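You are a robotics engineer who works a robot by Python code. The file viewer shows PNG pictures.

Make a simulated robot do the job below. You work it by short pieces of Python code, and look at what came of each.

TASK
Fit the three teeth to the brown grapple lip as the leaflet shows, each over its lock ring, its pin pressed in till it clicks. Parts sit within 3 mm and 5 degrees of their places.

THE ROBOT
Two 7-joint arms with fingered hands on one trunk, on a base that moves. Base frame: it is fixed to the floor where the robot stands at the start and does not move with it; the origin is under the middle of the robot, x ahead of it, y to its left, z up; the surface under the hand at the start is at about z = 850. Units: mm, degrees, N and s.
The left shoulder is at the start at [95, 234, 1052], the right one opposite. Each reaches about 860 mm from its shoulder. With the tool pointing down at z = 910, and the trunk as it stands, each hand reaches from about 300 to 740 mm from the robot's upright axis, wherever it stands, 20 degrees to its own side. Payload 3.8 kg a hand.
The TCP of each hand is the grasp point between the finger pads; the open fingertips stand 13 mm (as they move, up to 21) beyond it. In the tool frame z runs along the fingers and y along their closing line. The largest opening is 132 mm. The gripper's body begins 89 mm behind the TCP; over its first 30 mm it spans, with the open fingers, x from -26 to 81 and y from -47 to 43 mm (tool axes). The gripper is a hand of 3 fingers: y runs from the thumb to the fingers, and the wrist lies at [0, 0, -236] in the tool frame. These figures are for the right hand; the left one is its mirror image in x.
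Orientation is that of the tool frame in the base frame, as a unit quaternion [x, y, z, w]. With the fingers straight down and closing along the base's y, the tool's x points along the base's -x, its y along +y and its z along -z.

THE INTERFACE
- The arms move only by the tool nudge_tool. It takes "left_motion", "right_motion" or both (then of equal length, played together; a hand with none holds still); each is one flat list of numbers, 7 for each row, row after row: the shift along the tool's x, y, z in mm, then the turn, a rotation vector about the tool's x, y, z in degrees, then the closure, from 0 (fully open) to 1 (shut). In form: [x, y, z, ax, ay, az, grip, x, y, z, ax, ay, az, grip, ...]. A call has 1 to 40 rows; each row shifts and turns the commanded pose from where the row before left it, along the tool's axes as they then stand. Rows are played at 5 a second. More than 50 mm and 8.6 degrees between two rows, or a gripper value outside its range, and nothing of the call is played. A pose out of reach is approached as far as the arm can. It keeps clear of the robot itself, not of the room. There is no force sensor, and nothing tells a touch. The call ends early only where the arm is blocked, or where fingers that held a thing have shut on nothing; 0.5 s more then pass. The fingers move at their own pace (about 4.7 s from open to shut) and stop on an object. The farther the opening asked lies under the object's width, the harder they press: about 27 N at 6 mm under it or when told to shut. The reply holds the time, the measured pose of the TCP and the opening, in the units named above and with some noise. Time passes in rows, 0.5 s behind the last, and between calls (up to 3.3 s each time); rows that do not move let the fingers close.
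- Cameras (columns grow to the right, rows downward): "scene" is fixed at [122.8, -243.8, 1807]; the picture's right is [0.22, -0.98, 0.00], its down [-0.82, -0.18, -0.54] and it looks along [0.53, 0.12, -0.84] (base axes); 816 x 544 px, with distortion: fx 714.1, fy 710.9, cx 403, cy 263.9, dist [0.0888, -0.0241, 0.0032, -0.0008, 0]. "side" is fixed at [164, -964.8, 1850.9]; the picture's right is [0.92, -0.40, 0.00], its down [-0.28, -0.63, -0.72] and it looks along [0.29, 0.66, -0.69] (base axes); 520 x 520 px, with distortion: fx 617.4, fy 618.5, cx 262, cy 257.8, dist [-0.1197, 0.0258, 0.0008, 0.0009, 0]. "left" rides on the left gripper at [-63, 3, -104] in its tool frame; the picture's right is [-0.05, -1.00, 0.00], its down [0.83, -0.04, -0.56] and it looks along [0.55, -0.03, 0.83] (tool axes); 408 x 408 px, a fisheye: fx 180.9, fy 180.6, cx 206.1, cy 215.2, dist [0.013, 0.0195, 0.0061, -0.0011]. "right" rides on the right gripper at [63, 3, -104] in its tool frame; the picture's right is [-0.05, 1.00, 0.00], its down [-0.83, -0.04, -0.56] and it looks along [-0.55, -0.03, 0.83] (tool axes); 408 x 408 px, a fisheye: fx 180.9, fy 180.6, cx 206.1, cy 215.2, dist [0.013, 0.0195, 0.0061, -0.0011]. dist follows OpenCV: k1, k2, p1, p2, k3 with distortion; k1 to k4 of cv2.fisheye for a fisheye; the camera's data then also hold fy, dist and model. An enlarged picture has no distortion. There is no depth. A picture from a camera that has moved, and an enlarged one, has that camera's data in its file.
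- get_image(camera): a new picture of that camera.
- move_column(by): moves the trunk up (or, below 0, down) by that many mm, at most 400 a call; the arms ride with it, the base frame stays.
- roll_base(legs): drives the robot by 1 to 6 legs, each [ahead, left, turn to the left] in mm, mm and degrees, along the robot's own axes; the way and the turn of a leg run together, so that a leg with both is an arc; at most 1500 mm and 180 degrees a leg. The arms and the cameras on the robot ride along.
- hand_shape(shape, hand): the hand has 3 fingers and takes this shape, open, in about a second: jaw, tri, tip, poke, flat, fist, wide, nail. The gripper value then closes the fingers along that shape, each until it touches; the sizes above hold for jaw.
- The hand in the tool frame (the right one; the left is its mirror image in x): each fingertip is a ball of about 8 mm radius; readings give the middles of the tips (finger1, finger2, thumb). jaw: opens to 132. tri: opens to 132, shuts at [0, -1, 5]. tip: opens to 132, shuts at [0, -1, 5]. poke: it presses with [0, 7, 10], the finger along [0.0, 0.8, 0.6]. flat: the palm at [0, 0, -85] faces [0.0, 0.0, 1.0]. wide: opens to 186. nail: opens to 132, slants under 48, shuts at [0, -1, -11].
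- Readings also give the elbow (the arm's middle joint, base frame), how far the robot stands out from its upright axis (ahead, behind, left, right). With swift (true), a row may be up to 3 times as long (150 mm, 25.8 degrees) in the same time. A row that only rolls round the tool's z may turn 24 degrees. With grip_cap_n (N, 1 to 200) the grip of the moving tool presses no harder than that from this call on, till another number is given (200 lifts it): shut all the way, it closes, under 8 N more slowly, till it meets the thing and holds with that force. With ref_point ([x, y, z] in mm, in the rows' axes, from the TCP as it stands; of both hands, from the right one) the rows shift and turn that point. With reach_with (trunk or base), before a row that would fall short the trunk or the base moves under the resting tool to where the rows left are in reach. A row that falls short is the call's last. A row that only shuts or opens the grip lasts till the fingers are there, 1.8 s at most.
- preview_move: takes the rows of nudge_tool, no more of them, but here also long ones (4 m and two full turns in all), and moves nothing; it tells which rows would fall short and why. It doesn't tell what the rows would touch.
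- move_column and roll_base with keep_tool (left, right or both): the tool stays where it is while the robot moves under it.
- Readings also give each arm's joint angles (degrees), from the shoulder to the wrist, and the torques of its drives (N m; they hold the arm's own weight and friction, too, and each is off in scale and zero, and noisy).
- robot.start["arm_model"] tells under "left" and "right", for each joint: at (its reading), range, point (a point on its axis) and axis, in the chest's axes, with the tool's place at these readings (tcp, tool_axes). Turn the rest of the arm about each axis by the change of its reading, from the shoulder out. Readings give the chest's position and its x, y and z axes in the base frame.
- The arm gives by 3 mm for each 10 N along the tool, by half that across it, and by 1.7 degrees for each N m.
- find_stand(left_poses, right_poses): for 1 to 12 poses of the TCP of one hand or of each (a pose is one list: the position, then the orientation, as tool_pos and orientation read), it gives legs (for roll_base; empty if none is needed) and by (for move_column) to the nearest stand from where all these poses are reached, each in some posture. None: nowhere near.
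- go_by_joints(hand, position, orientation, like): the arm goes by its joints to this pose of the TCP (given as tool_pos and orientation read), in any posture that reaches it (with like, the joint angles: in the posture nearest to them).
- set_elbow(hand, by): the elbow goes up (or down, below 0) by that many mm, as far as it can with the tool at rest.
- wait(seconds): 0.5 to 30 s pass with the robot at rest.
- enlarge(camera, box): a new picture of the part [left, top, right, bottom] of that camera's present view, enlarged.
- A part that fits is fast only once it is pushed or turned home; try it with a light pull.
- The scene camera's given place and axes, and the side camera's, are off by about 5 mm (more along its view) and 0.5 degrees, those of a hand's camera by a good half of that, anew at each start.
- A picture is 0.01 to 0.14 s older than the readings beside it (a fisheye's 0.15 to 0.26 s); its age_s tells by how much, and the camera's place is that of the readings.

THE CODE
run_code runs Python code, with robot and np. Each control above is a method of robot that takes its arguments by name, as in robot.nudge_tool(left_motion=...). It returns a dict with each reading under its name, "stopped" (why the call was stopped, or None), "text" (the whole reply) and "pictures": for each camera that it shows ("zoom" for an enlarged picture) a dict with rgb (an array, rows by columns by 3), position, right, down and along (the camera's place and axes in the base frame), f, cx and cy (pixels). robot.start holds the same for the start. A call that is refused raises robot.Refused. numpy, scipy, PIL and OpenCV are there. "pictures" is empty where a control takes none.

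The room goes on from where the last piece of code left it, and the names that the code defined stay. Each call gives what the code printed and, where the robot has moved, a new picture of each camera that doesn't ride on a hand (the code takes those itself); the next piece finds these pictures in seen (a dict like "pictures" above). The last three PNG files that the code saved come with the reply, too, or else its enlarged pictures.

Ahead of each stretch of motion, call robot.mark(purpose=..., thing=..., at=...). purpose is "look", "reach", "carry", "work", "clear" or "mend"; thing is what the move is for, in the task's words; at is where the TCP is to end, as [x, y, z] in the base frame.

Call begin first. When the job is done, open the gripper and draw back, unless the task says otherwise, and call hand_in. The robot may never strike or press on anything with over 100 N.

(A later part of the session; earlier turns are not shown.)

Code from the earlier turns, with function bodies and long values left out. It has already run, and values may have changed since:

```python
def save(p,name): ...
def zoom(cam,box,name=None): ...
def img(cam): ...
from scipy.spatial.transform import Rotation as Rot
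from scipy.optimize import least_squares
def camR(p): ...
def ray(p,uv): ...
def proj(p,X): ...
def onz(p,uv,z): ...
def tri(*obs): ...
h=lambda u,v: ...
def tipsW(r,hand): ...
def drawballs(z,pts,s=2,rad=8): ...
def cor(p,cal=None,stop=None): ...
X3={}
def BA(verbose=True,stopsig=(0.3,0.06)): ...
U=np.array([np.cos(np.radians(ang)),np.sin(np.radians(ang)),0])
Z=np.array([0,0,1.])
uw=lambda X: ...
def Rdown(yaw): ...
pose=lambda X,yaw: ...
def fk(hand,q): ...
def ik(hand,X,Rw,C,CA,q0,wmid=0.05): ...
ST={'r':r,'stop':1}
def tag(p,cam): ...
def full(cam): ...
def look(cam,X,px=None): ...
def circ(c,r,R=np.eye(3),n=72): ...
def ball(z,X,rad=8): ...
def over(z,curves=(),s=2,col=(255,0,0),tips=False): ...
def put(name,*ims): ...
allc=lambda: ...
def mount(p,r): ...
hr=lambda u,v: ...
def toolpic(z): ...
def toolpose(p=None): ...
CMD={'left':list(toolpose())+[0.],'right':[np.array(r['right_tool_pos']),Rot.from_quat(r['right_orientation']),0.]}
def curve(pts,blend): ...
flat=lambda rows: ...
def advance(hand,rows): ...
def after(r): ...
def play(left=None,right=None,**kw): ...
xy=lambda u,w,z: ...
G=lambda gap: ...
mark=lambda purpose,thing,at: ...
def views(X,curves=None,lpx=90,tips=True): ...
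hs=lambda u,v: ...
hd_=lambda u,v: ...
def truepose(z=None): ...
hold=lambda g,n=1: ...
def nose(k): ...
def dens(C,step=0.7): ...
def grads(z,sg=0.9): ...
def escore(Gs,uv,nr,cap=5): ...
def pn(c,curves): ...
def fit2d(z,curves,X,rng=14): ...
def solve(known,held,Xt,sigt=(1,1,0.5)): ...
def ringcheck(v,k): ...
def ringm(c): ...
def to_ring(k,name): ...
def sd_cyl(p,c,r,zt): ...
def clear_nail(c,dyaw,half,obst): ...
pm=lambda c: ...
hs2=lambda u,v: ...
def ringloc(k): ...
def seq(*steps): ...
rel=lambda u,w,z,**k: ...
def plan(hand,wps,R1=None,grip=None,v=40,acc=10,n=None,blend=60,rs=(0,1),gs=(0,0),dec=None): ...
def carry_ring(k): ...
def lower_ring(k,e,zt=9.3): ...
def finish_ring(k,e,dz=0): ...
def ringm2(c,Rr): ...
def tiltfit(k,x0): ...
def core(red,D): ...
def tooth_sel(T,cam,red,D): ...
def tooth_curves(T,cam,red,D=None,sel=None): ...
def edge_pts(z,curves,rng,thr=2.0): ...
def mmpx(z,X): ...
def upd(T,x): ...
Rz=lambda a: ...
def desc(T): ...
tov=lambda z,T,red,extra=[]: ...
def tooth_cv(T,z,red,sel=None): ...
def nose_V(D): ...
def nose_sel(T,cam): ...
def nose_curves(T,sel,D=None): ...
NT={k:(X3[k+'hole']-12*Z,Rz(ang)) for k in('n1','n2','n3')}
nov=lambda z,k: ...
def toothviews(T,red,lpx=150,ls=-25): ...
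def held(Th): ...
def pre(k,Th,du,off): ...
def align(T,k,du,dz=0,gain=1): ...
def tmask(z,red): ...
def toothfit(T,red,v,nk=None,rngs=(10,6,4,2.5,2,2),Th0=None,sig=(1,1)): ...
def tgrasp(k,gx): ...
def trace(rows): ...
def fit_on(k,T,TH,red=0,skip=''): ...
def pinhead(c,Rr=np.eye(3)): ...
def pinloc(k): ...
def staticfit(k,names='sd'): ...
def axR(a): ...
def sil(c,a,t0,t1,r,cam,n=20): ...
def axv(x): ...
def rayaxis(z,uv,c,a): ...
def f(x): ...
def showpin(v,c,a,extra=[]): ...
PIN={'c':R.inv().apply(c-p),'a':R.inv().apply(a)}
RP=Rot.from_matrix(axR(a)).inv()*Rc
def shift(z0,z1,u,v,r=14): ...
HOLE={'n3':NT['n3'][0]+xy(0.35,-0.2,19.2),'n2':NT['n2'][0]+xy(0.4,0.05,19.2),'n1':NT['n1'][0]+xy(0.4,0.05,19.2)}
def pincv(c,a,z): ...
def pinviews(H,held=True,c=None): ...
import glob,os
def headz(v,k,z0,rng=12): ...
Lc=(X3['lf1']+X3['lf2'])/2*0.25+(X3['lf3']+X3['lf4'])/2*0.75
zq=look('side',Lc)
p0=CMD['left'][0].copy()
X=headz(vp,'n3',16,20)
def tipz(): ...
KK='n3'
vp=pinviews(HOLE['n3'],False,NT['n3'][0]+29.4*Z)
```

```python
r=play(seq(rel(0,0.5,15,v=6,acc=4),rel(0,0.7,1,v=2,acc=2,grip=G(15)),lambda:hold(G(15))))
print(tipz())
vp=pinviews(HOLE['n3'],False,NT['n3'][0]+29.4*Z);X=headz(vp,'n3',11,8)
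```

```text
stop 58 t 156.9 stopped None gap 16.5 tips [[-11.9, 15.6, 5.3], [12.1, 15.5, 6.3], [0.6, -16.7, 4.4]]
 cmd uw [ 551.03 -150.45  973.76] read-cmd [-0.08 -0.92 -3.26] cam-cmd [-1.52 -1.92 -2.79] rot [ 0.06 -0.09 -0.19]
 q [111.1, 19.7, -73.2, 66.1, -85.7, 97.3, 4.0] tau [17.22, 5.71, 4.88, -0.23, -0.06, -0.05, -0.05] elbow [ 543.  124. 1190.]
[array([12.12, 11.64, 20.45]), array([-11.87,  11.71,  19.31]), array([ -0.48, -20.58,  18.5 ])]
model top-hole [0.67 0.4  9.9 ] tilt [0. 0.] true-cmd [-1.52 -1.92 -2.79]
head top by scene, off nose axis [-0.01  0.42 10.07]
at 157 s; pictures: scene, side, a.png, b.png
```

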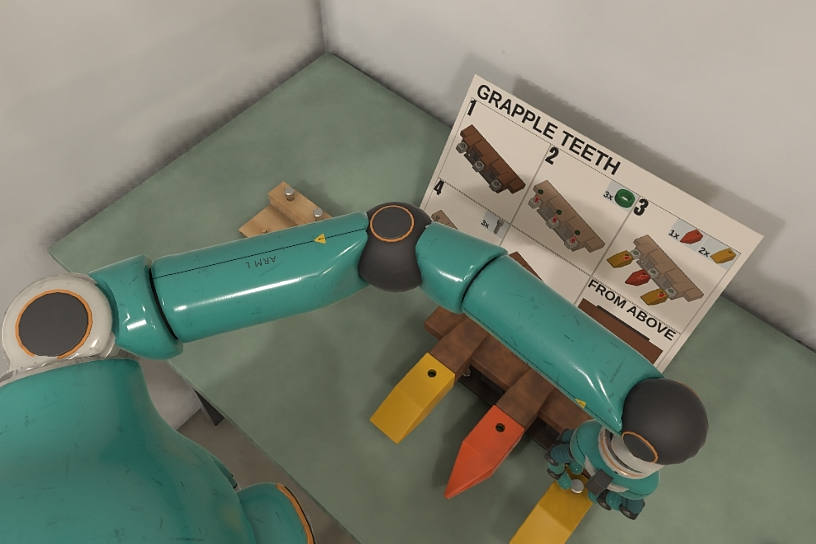

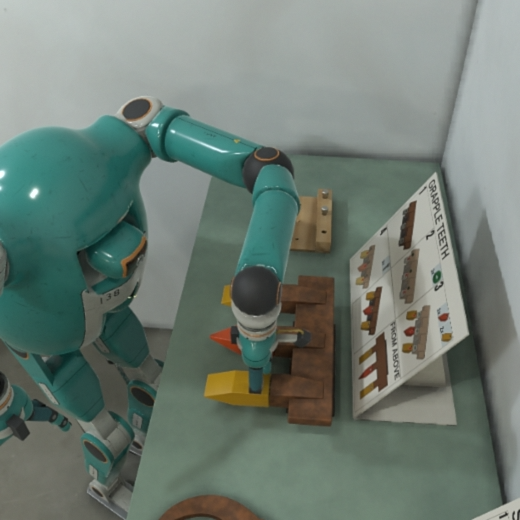

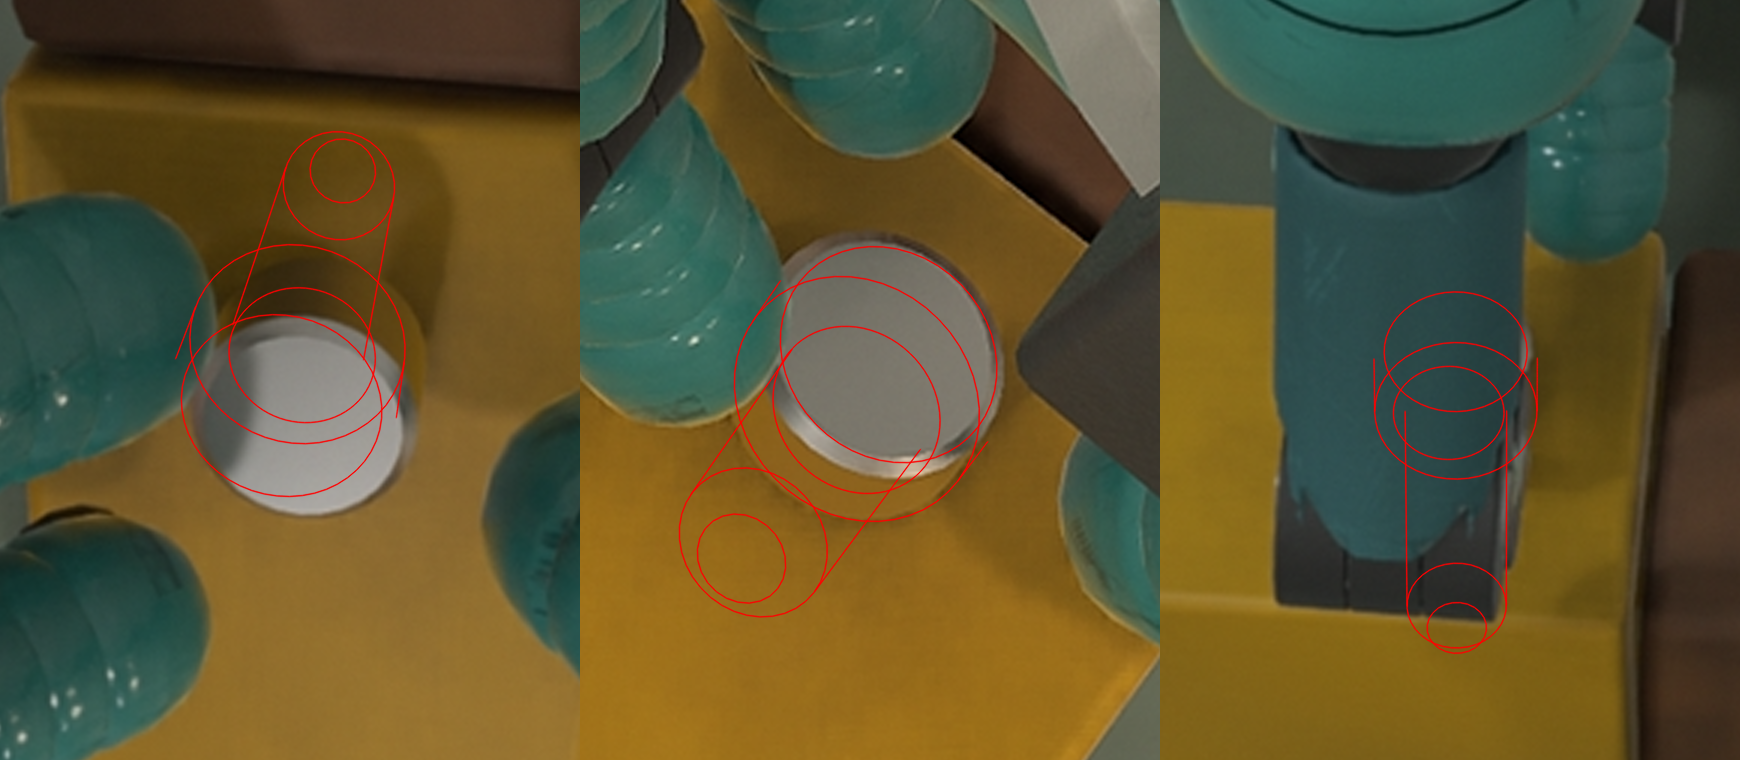

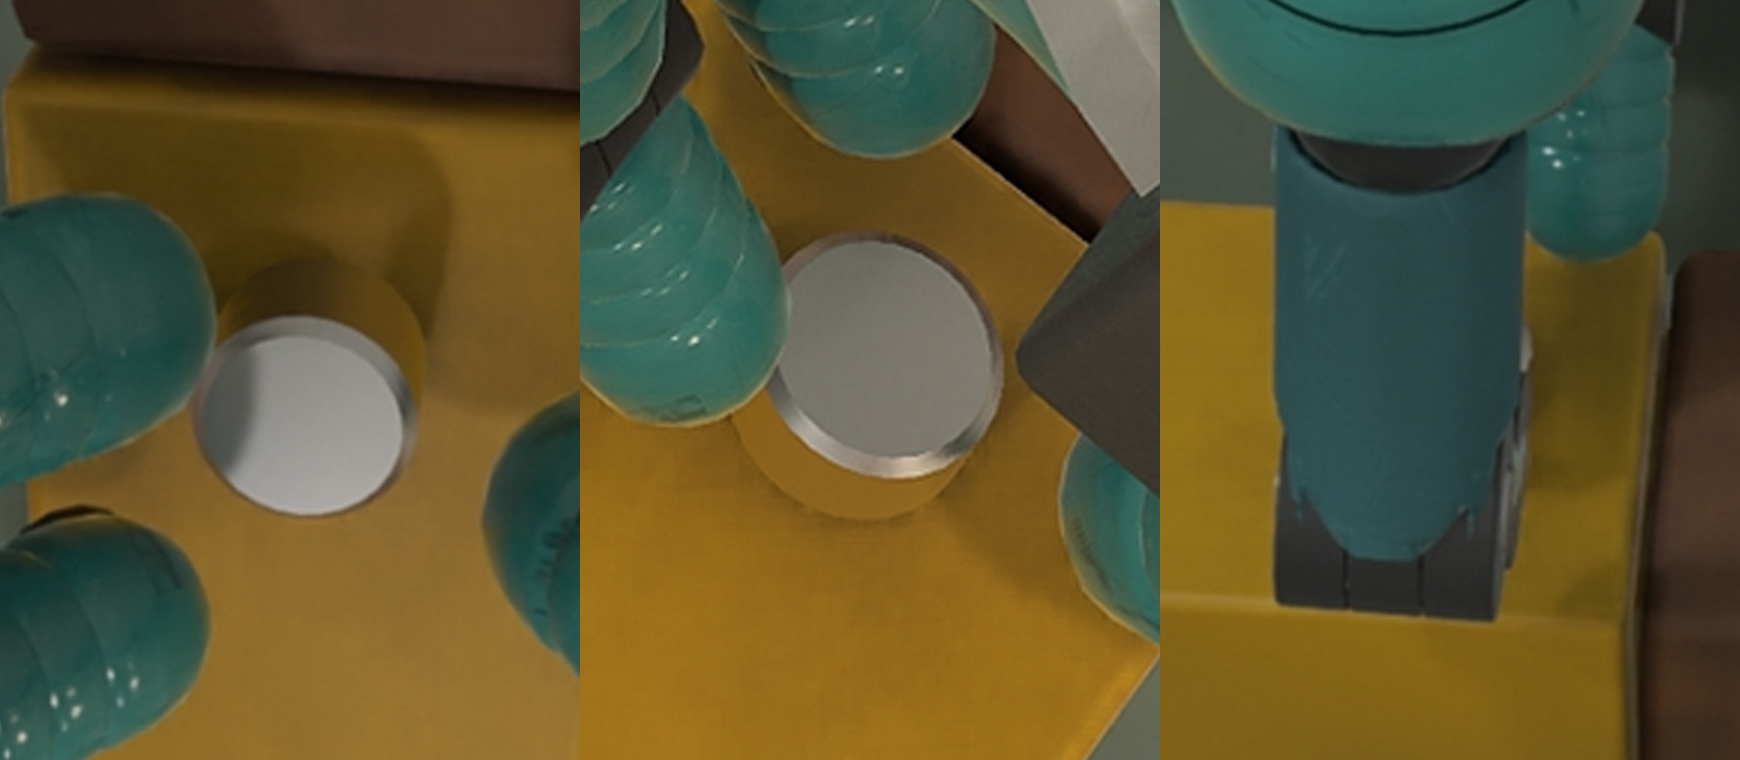

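```python
v0=vp
mark('work','first pin',CMD['left'][0]-7*Z)
r=play(seq(rel(0,0,-10,v=5,acc=3,dec=2),lambda:hold(1),rel(0,0,3.5,v=1.5,acc=1.5)),grip_cap_n=8)
print(tipz())
vp=pinviews(HOLE['n3'],False,NT['n3'][0]+29.4*Z);X=headz(vp,'n3',10.5,6)
```

```text
stop 59 t 159.9 stopped None gap 3.6 tips [[-12.0, 6.0, 3.6], [11.9, 9.4, 4.9], [0.0, -9.1, 3.4]]
 cmd uw [ 551.03 -150.45  967.26] read-cmd [-0.49 -1.83 -3.26] cam-cmd [-1.2  -0.86 -2.29] rot [-0.16 -0.07 -0.2 ]
 q [110.5, 19.7, -73.5, 66.5, -86.1, 96.6, 4.1] tau [15.97, 6.54, 3.89, 0.04, 0.0, 0.71, 0.0] elbow [ 544.  126. 1188.]
[array([12.14,  1.99, 15.04]), array([-11.75,   5.57,  13.9 ]), array([  0.09, -13.04,  13.94])]
model top-hole [0.67 0.4  9.9 ] tilt [0. 0.] true-cmd [-1.2  -0.86 -2.29]
head top by scene, off nose axis [-0.01  0.68  9.51]
at 160 s; pictures: scene, side, a.png, b.png
```

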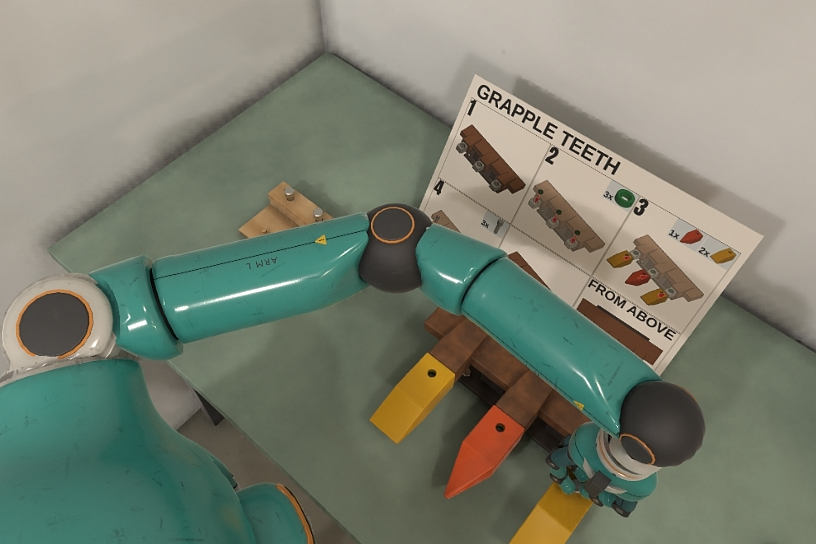

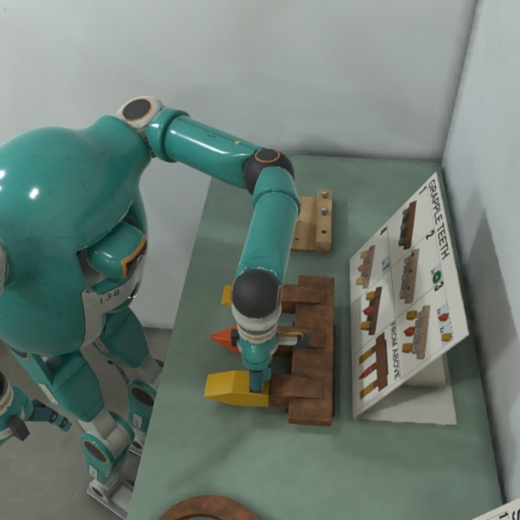

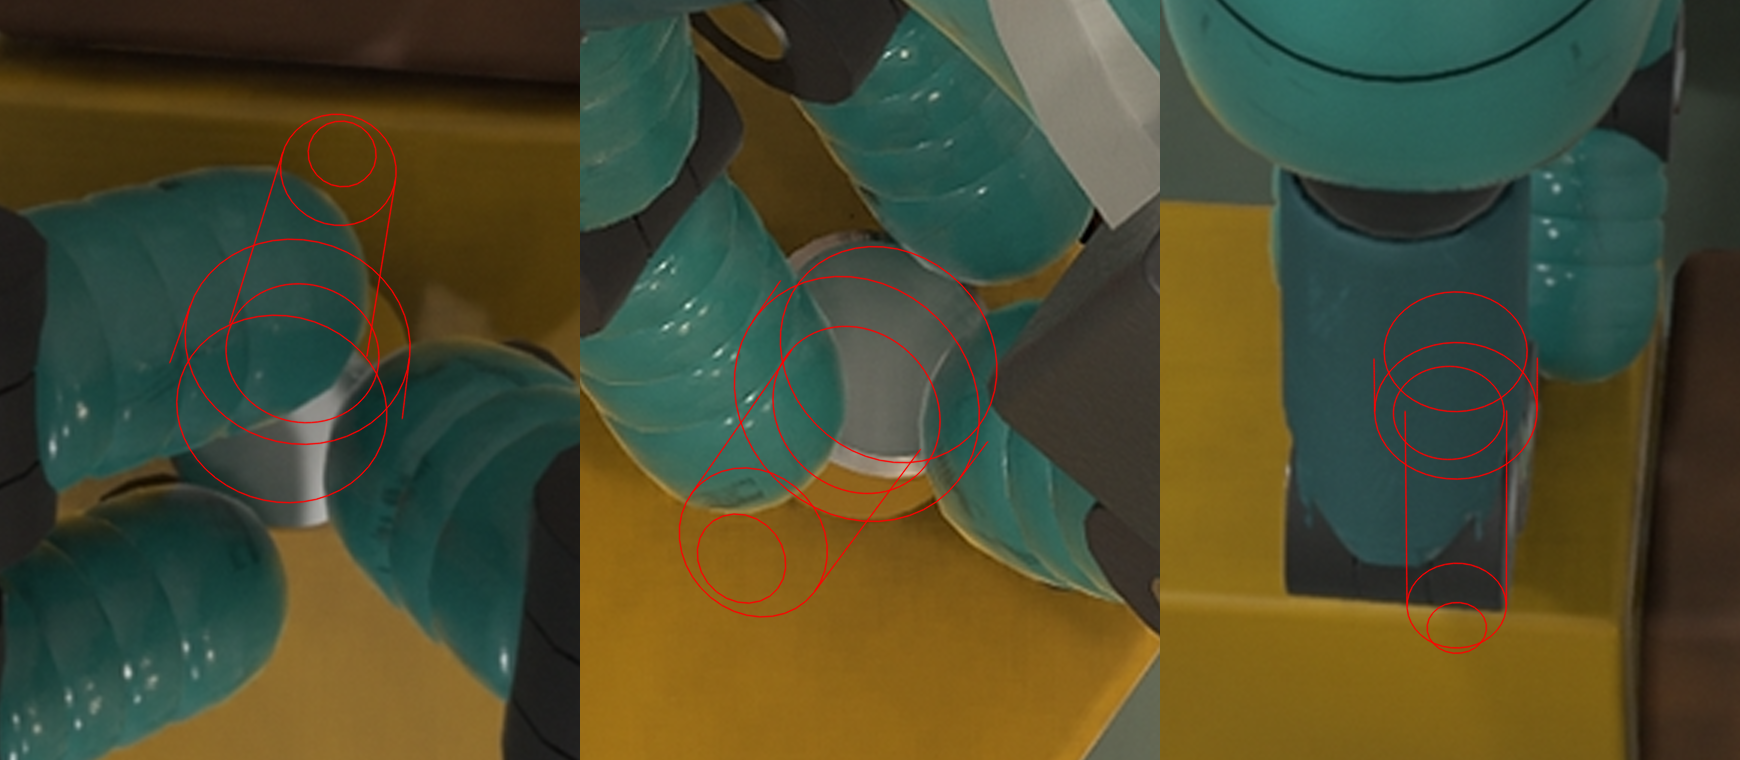

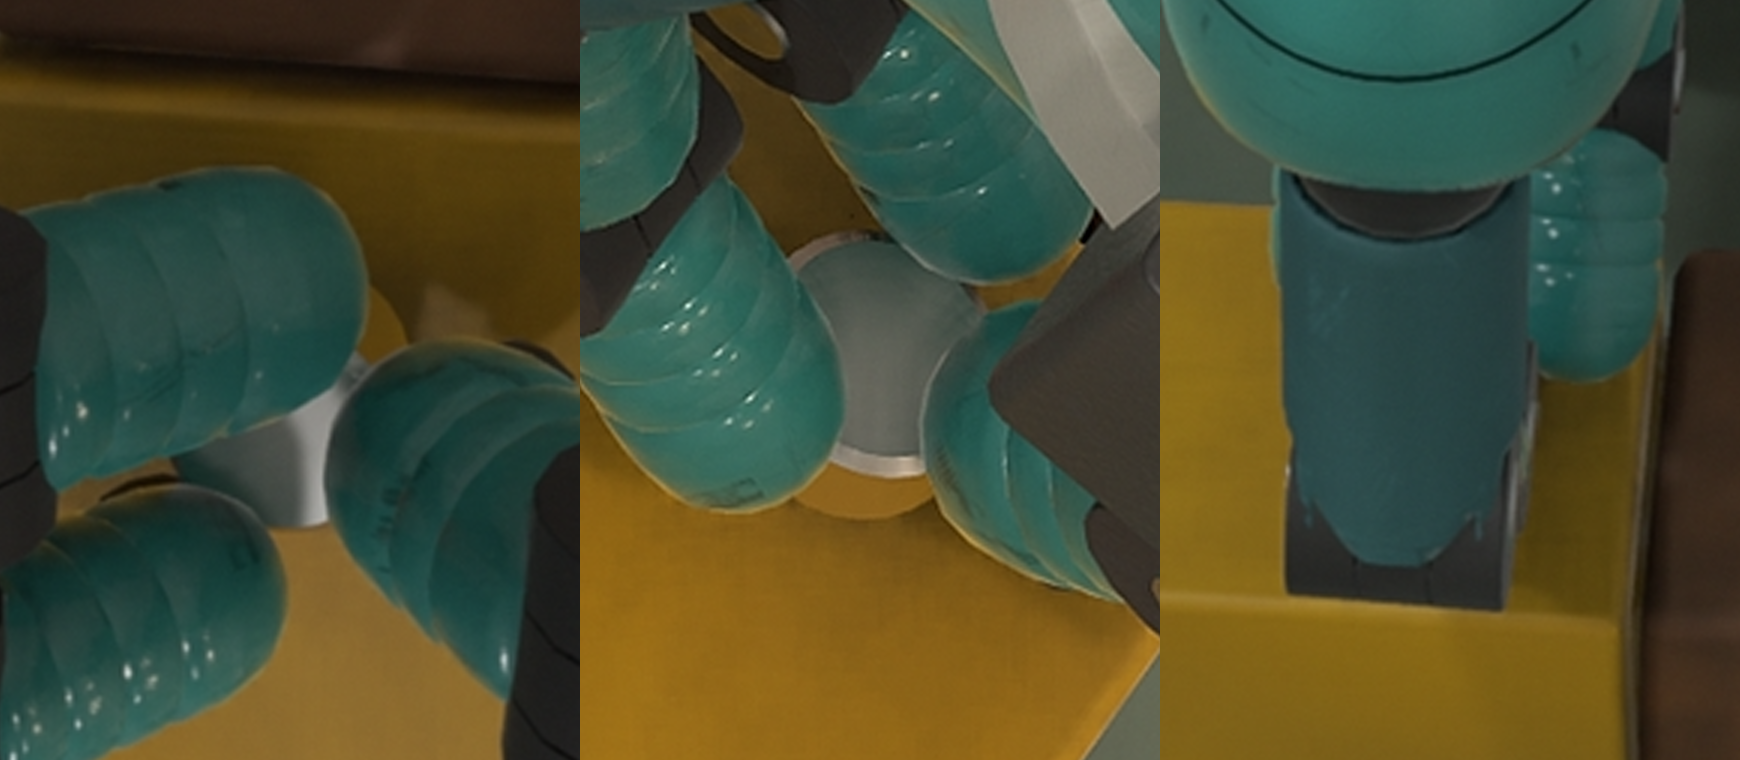

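```python
def reachpin(k,name):
    gp=X3[k]-RP.apply(PIN['c'])-xy(-0.2,-0.4,-3.0);p0=CMD['left'][0];q=uw(p0);g=uw(gp)
    mark('reach',name,gp)
    rows=plan('left',[p0+32*Z,xy(g[0]-8,g[1]-35,1000),gp+55*Z,gp+28*Z],RP,G(22),v=45,acc=10,dec=4.5,blend=45)
    trace(rows);print(robot.preview_move(left_motion=flat(rows))['text'][:40])
    play(np.vstack([hold(G(22)),rows,hold(G(22))]),grip_cap_n=20)
    v,e=pinloc(k);p,R=truepose();d=uw(R.apply(e-PIN['c']));print('to go',d);return d
mark('clear','first pin',CMD['left'][0]+30*Z)
d=reachpin('pinB','second pin')
c=NT['n3'][0]+29.4*Z;zs_=look('scene',c);zd_=look('side',c)
X,e=tri((cor(zs_),fit2d(zs_,pinhead(c),c,6)),(cor(zd_),fit2d(zd_,pinhead(c),c,6)));print('pin n3 top',uw(X-NT['n3'][0]),e)
zs=staticfit('n3')
put('b.png',over(zd_,s=4)[600:1600,500:1500])
```

```text
[ 551. -150.  974.] [ 552. -147.  989.] [ 556. -124.  998.] [563. -89. 999.] [571. -47. 999.] [579.  -5. 999.] [ 588.   37. 1000.] [ 596.   79. 1000.] [ 604.  121. 1000.] [ 612.  164. 1000.] [ 621.  206. 1000.] [ 629.  247. 1000.] [ 636.  283. 1000.] [ 642.  316. 1000.] [648. 344. 997.] [652. 366. 987.] [656. 380. 973.] [657. 387. 960.] [658. 389. 948.] [658. 389. 941.] [658. 389. 938.] every row is in reach
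left fingertips at
stop 60 t 166.1 stopped None gap 21.9 tips [[-12.4, 18.5, 5.7], [11.2, 19.3, 5.2], [-1.0, -20.7, 3.8]]
 cmd uw [657.75 389.32 937.95] read-cmd [ 1.51 -1.01 -3.75] cam-cmd [ 1.01 -1.74 -3.15] rot [-0.01 -0.05 -0.15]
 q [75.3, 107.7, -68.3, 113.0, -81.4, 78.4, -40.7] tau [7.31, 8.03, 5.2, -1.38, -0.08, 0.03, 0.0] elbow [ 445.  566. 1240.]
scene pin shift [0.1  0.69 0.  ]
stop corr [-1.36 -0.22 -0.05 -0.01  0.03  0.  ] chi 3.2 true-cmd [ 1.16 -0.3  -3.11] held in tool 
pin top in tool [ 1.24  0.24 28.25]
to go [ -1.37  -0.1  -27.89]
pin n3 top [-0.53  0.45 30.52] [0.12, 0.12]
n3 mouth-nose [19.09 -0.24  0.45] angles [-0.81 -1.59  0.28] hole-nose [-0.88 -0.06 19.71]
at 166 s; pictures: scene, side, a.png, b.png
```

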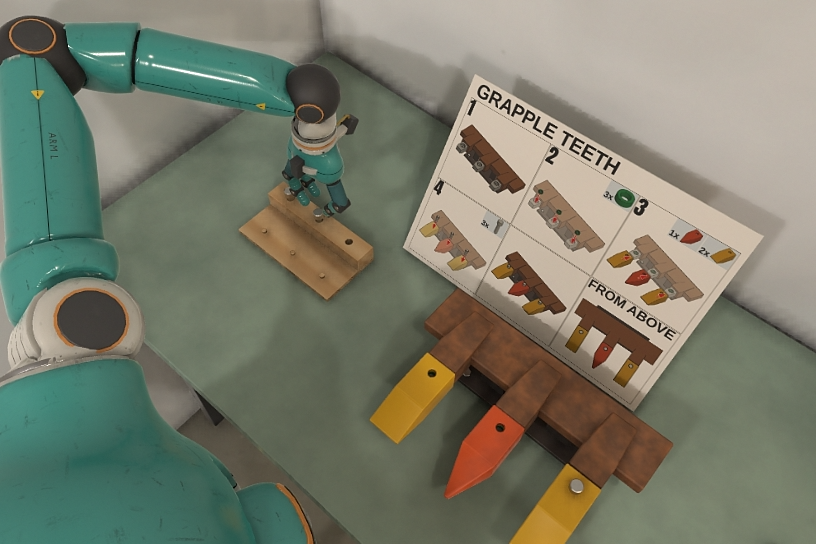

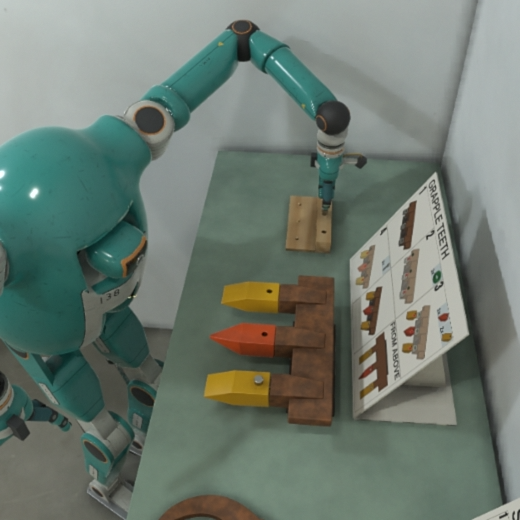

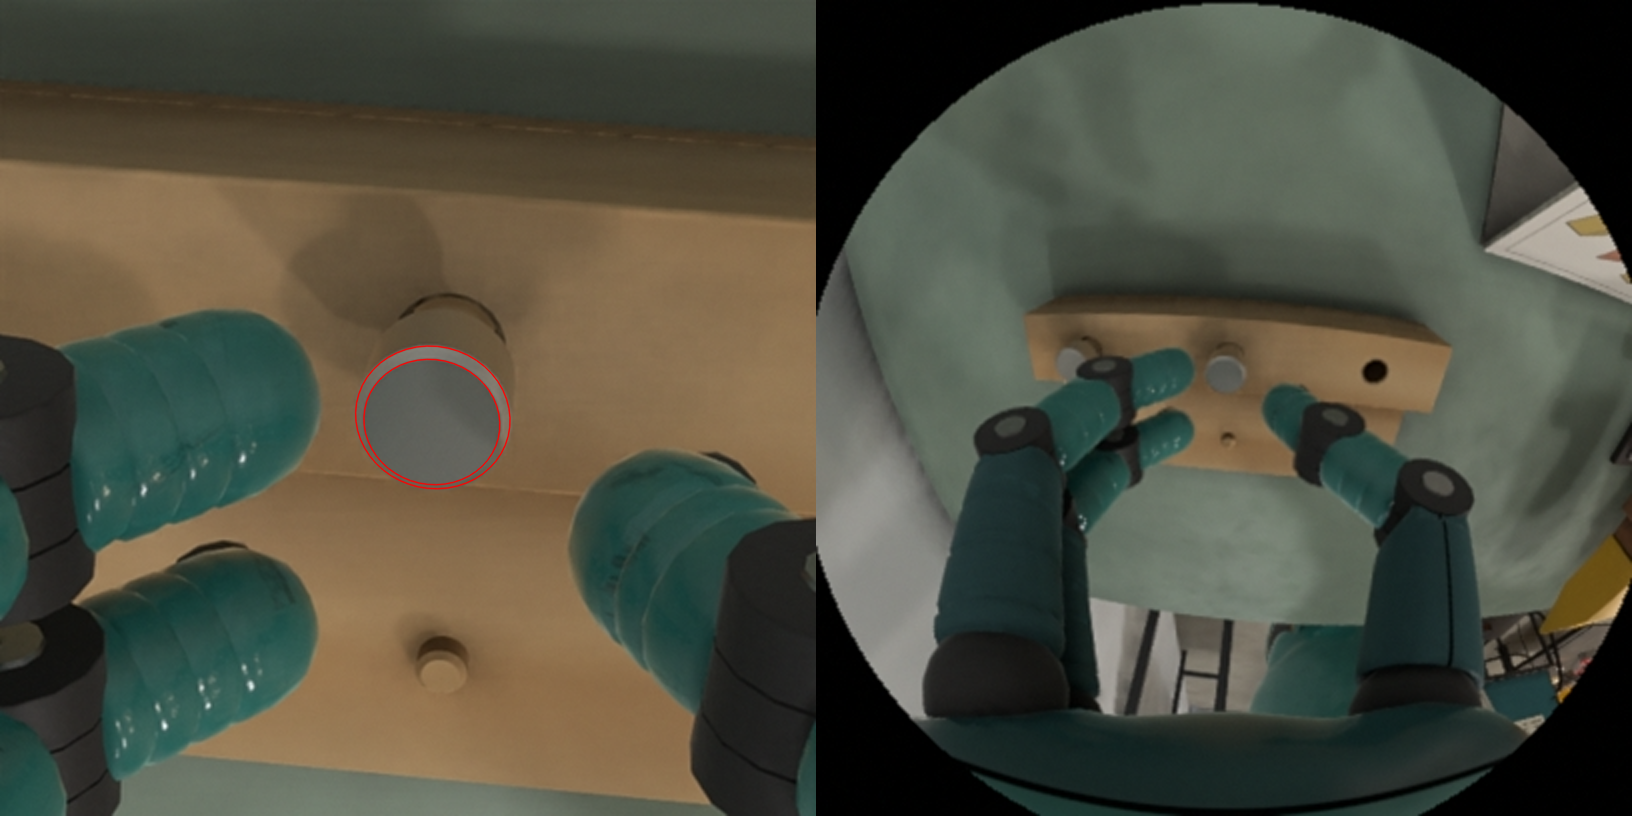

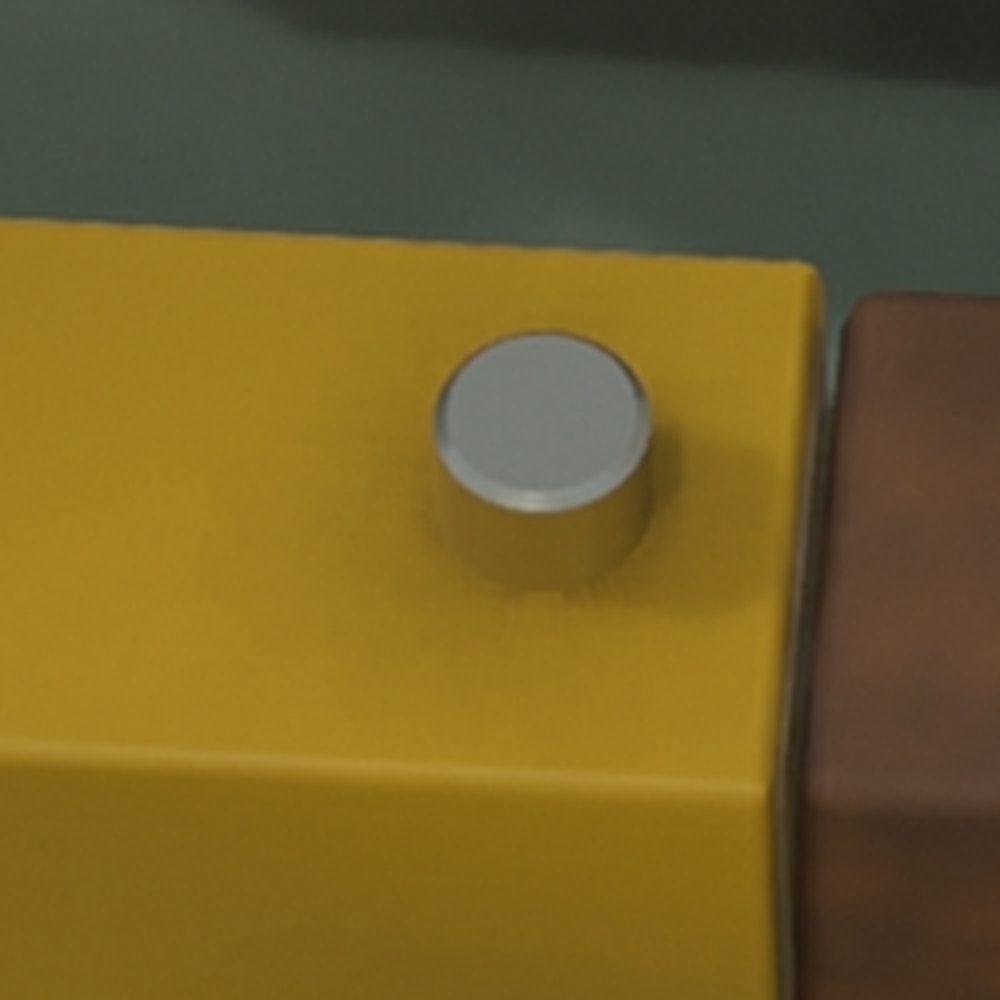

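```python
def pickpin(d,name,k):
    r=play(seq(lambda:plan('left',[CMD['left'][0]+xy(d[0],d[1],-10),CMD['left'][0]+xy(*d)],v=9,acc=4,dec=2,blend=6),lambda:hold(1)),grip_cap_n=12)
    if not 5<r['left_finger_gap']<10: return None
    mark('carry',name,NT[k][0]+40*Z)
    return play(plan('left',[CMD['left'][0]+50*Z],v=10,acc=4))
if pickpin(d*[0.8,1,1],'second pin','n2'):
    hc=X3['pinB'].copy();hc[2]=905
    vp=pinviews(hc)
```

```text
stop 61 t 169.2 stopped None gap 7.1 tips [[-12.0, 11.3, 5.4], [11.1, 9.7, 5.3], [0.1, -11.4, 3.8]]
 cmd uw [656.65 389.22 910.06] read-cmd [ 0.07 -1.28 -2.86] cam-cmd [ 0.67 -0.3  -3.53] rot [-0.01 -0.03 -0.19]
 q [72.7, 106.3, -69.8, 113.2, -83.7, 74.7, -39.6] tau [6.82, 8.65, 5.21, -1.06, -0.09, -0.07, -0.04] elbow [ 448.  568. 1233.]
stop 62 t 171.1 stopped None gap 7.4 tips [[-12.0, 11.3, 5.4], [11.1, 9.7, 5.3], [0.1, -11.4, 3.8]]
 cmd uw [656.65 389.22 960.06] read-cmd [ 1.64 -1.22 -3.26] cam-cmd [ 1.31 -0.11 -2.43] rot [-0.01 -0.11 -0.23]
 q [76.0, 108.7, -65.5, 112.8, -79.5, 81.7, -41.5] tau [7.21, 8.98, 5.48, -1.47, -0.06, 0.01, -0.04] elbow [ 441.  569. 1245.]
model top-hole [ 0.43  0.19 52.39] tilt [-0.03 -0.06] true-cmd [ 1.31 -0.11 -2.43]
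at 171 s; pictures: scene, side, a.png, b.png
```

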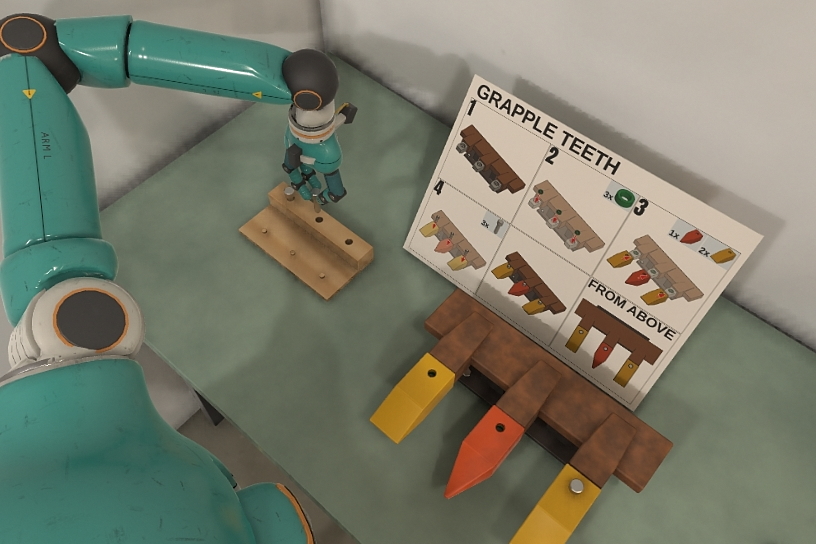

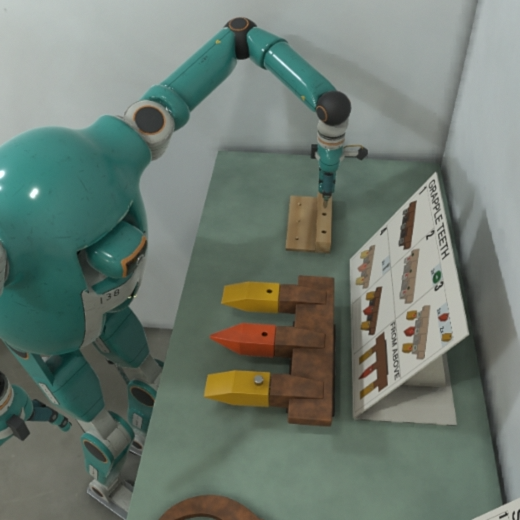

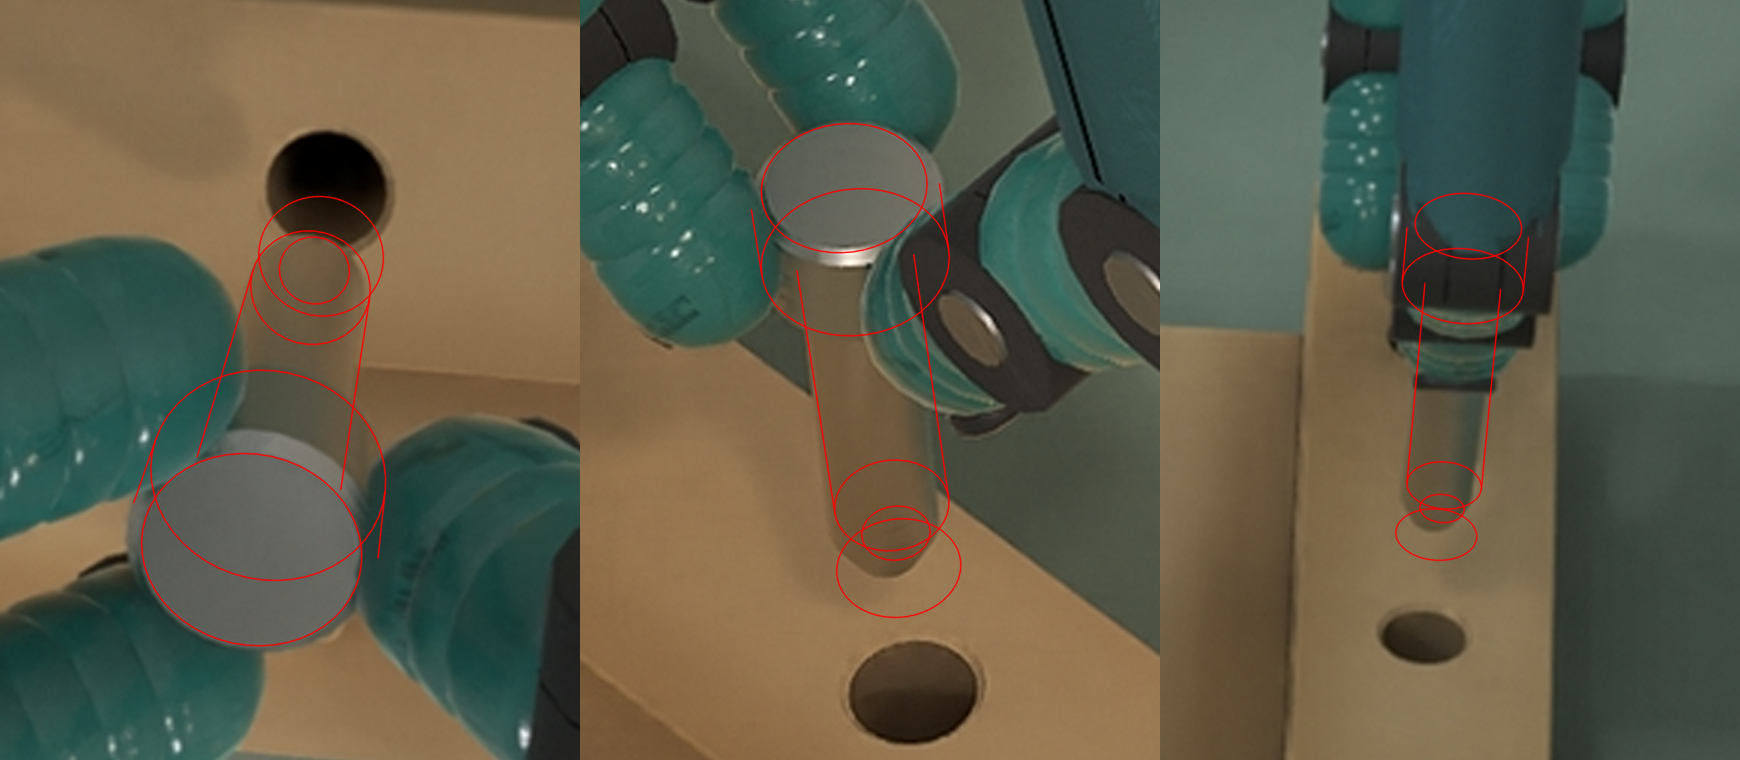

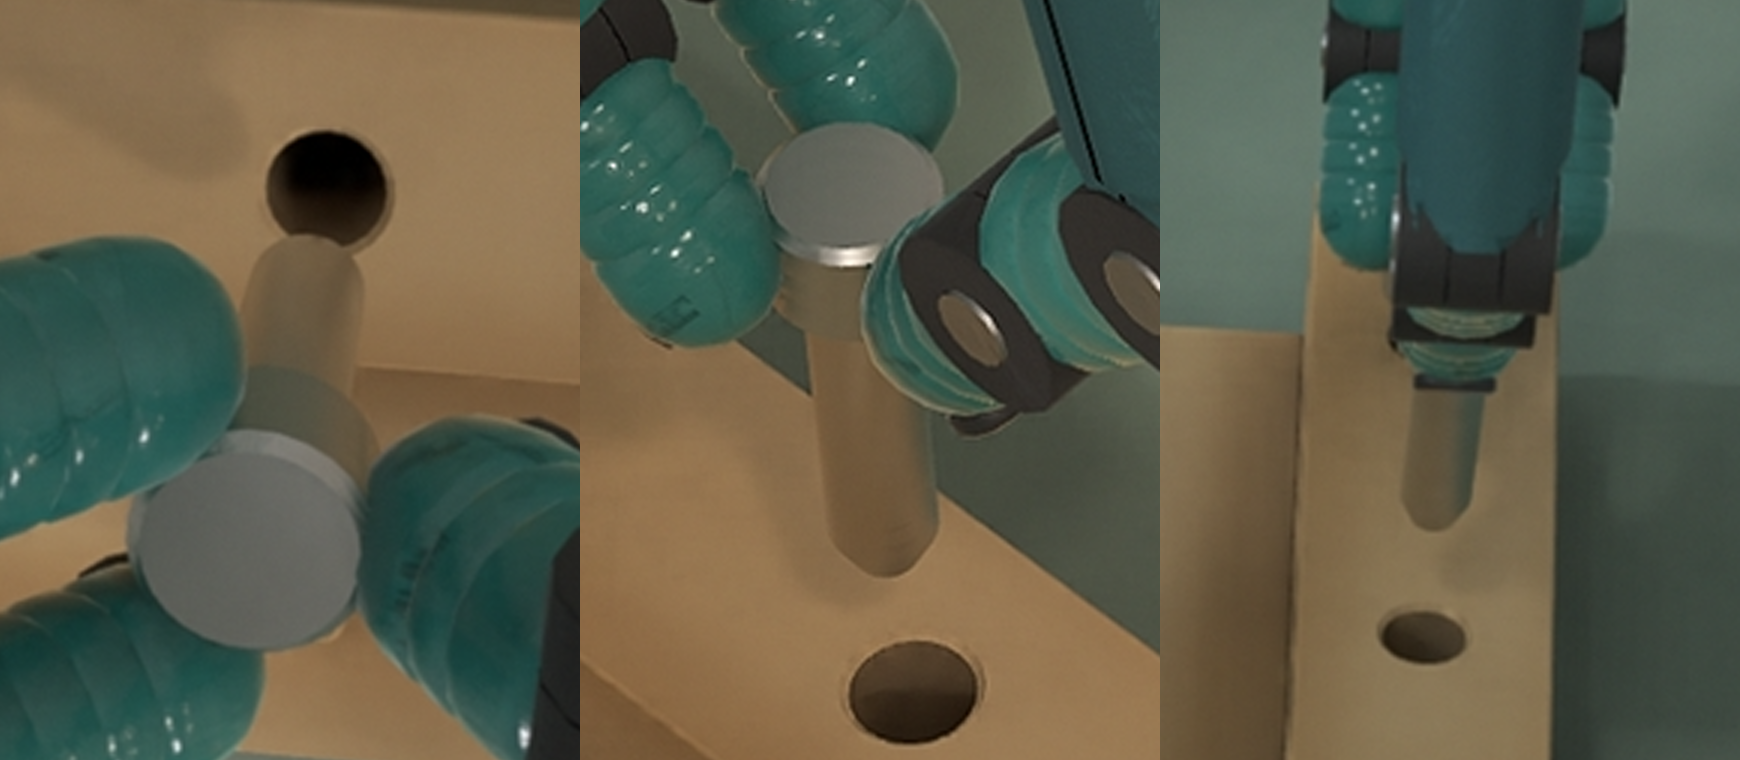

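```python
def cp(v,k,x,y,X):
    u0,v0=(proj(cor(v[k]),X)[0]*3).astype(int);x-=580*'lsd'.index(k)
    return v[k],np.array([(x+max(0,u0-290)+0.5)/3-0.5,(y+max(0,v0-380)+0.5)/3-0.5])
def pinfit(v,H,S,C):
    p,R=truepose();X=(p+R.apply(PIN['c'])+H)/2
    oS=[cp(v,*q,X) for q in S];oC=[cp(v,*q,X) for q in C]
    def f(x):
        a=axv(x[3:5]);cc=lambda z:x[:3]-(x[5:8] if z['cam']=='left' else 0)
        o=[rayaxis(z,uv,cc(z),a)-4.8 for z,uv in oS]
        for z,uv in oC: o+=list((proj(cor(z),cc(z))[0]-uv)*mmpx(z,x[:3]))
        return np.r_[o,x[5:8]*0.2]
    s=least_squares(f,np.r_[p,0,0,0,0,0]);a=axv(s.x[3:5]);PIN['c']=R.inv().apply(s.x[:3]-p-s.x[5:8]);PIN['a']=R.inv().apply(a)
    print('tilt',np.degrees(s.x[3:5]),PIN,f(s.x));return Rot.from_matrix(axR(a)).inv()*CMD['left'][1]
PIN0=dict(PIN)
RQ=pinfit(vp,hc,[('l',247,292),('l',363,295),('l',354,385),('s',809,365),('s',827,535),('s',933,425),('s',938,520),('d',1412,400),('d',1402,495),('d',1483,400),('d',1473,505)],[('l',251,548),('s',850,185)])
def carrypin(k,RQ,off):
    hv=HOLE[k]-0.3*U+(48+11)*Z-RQ.apply(PIN['c'])-xy(*off);q=uw(CMD['left'][0])
    rows=plan('left',[xy(q[0]-10,q[1]-45,1022),hv+xy(4,15,16),hv],RQ,None,v=45,acc=10,dec=4,blend=40)
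    trace(rows);play(np.vstack([rows,hold(1)]));return pinviews(HOLE[k])
if np.degrees((RQ*RP.inv()).magnitude())<3: vp=carrypin('n2',RQ,(-0.5,-0.2,-2.8))
```

```text
tilt [ 1.44 -0.77] {'c': array([-0.68,  2.54,  0.27]), 'a': array([-0.03,  0.07, -1.  ])} [-0.04 -0.03  0.17  0.16  0.24  0.31 -0.08  0.06 -0.17 -0.29  0.2   0.18  0.03 -0.15  0.01  0.    0.01 -0.02]
[656. 385. 966.] [654. 375. 979.] [ 650.  359. 1000.] [ 643.  328. 1019.] [ 632.  285. 1022.] [ 621.  242. 1023.] [ 610.  198. 1023.] [ 600.  157. 1023.] [ 590.  119. 1023.] [ 582.   86. 1023.] [ 574.   56. 1023.] [ 568.   30. 1024.] [ 562.    8. 1024.] [ 558.  -10. 1023.] [ 554.  -24. 1020.] [ 552.  -33. 1015.] [ 551.  -38. 1010.] [ 550.  -40. 1008.] stop 63 t 174.9 stopped None gap 7.7 tips [[-11.9, 11.5, 4.1], [11.1, 9.7, 5.3], [0.1, -10.4, 2.9]]
 cmd uw [ 550.02  -39.94 1007.89] read-cmd [-1.19 -0.32 -2.89] cam-cmd [-0.92  0.28 -2.92] rot [-0.02 -0.16 -0.19]
 q [107.4, 40.6, -68.3, 96.6, -83.0, 100.1, 13.9] tau [15.7, 5.29, 5.46, -0.54, -0.14, -0.09, 0.01] elbow [ 587.  235. 1206.]
model top-hole [-0.71  0.48 58.88] tilt [-0.05  0.01] true-cmd [-0.92  0.28 -2.92]
at 175 s; pictures: scene, side, a.png, b.png
```

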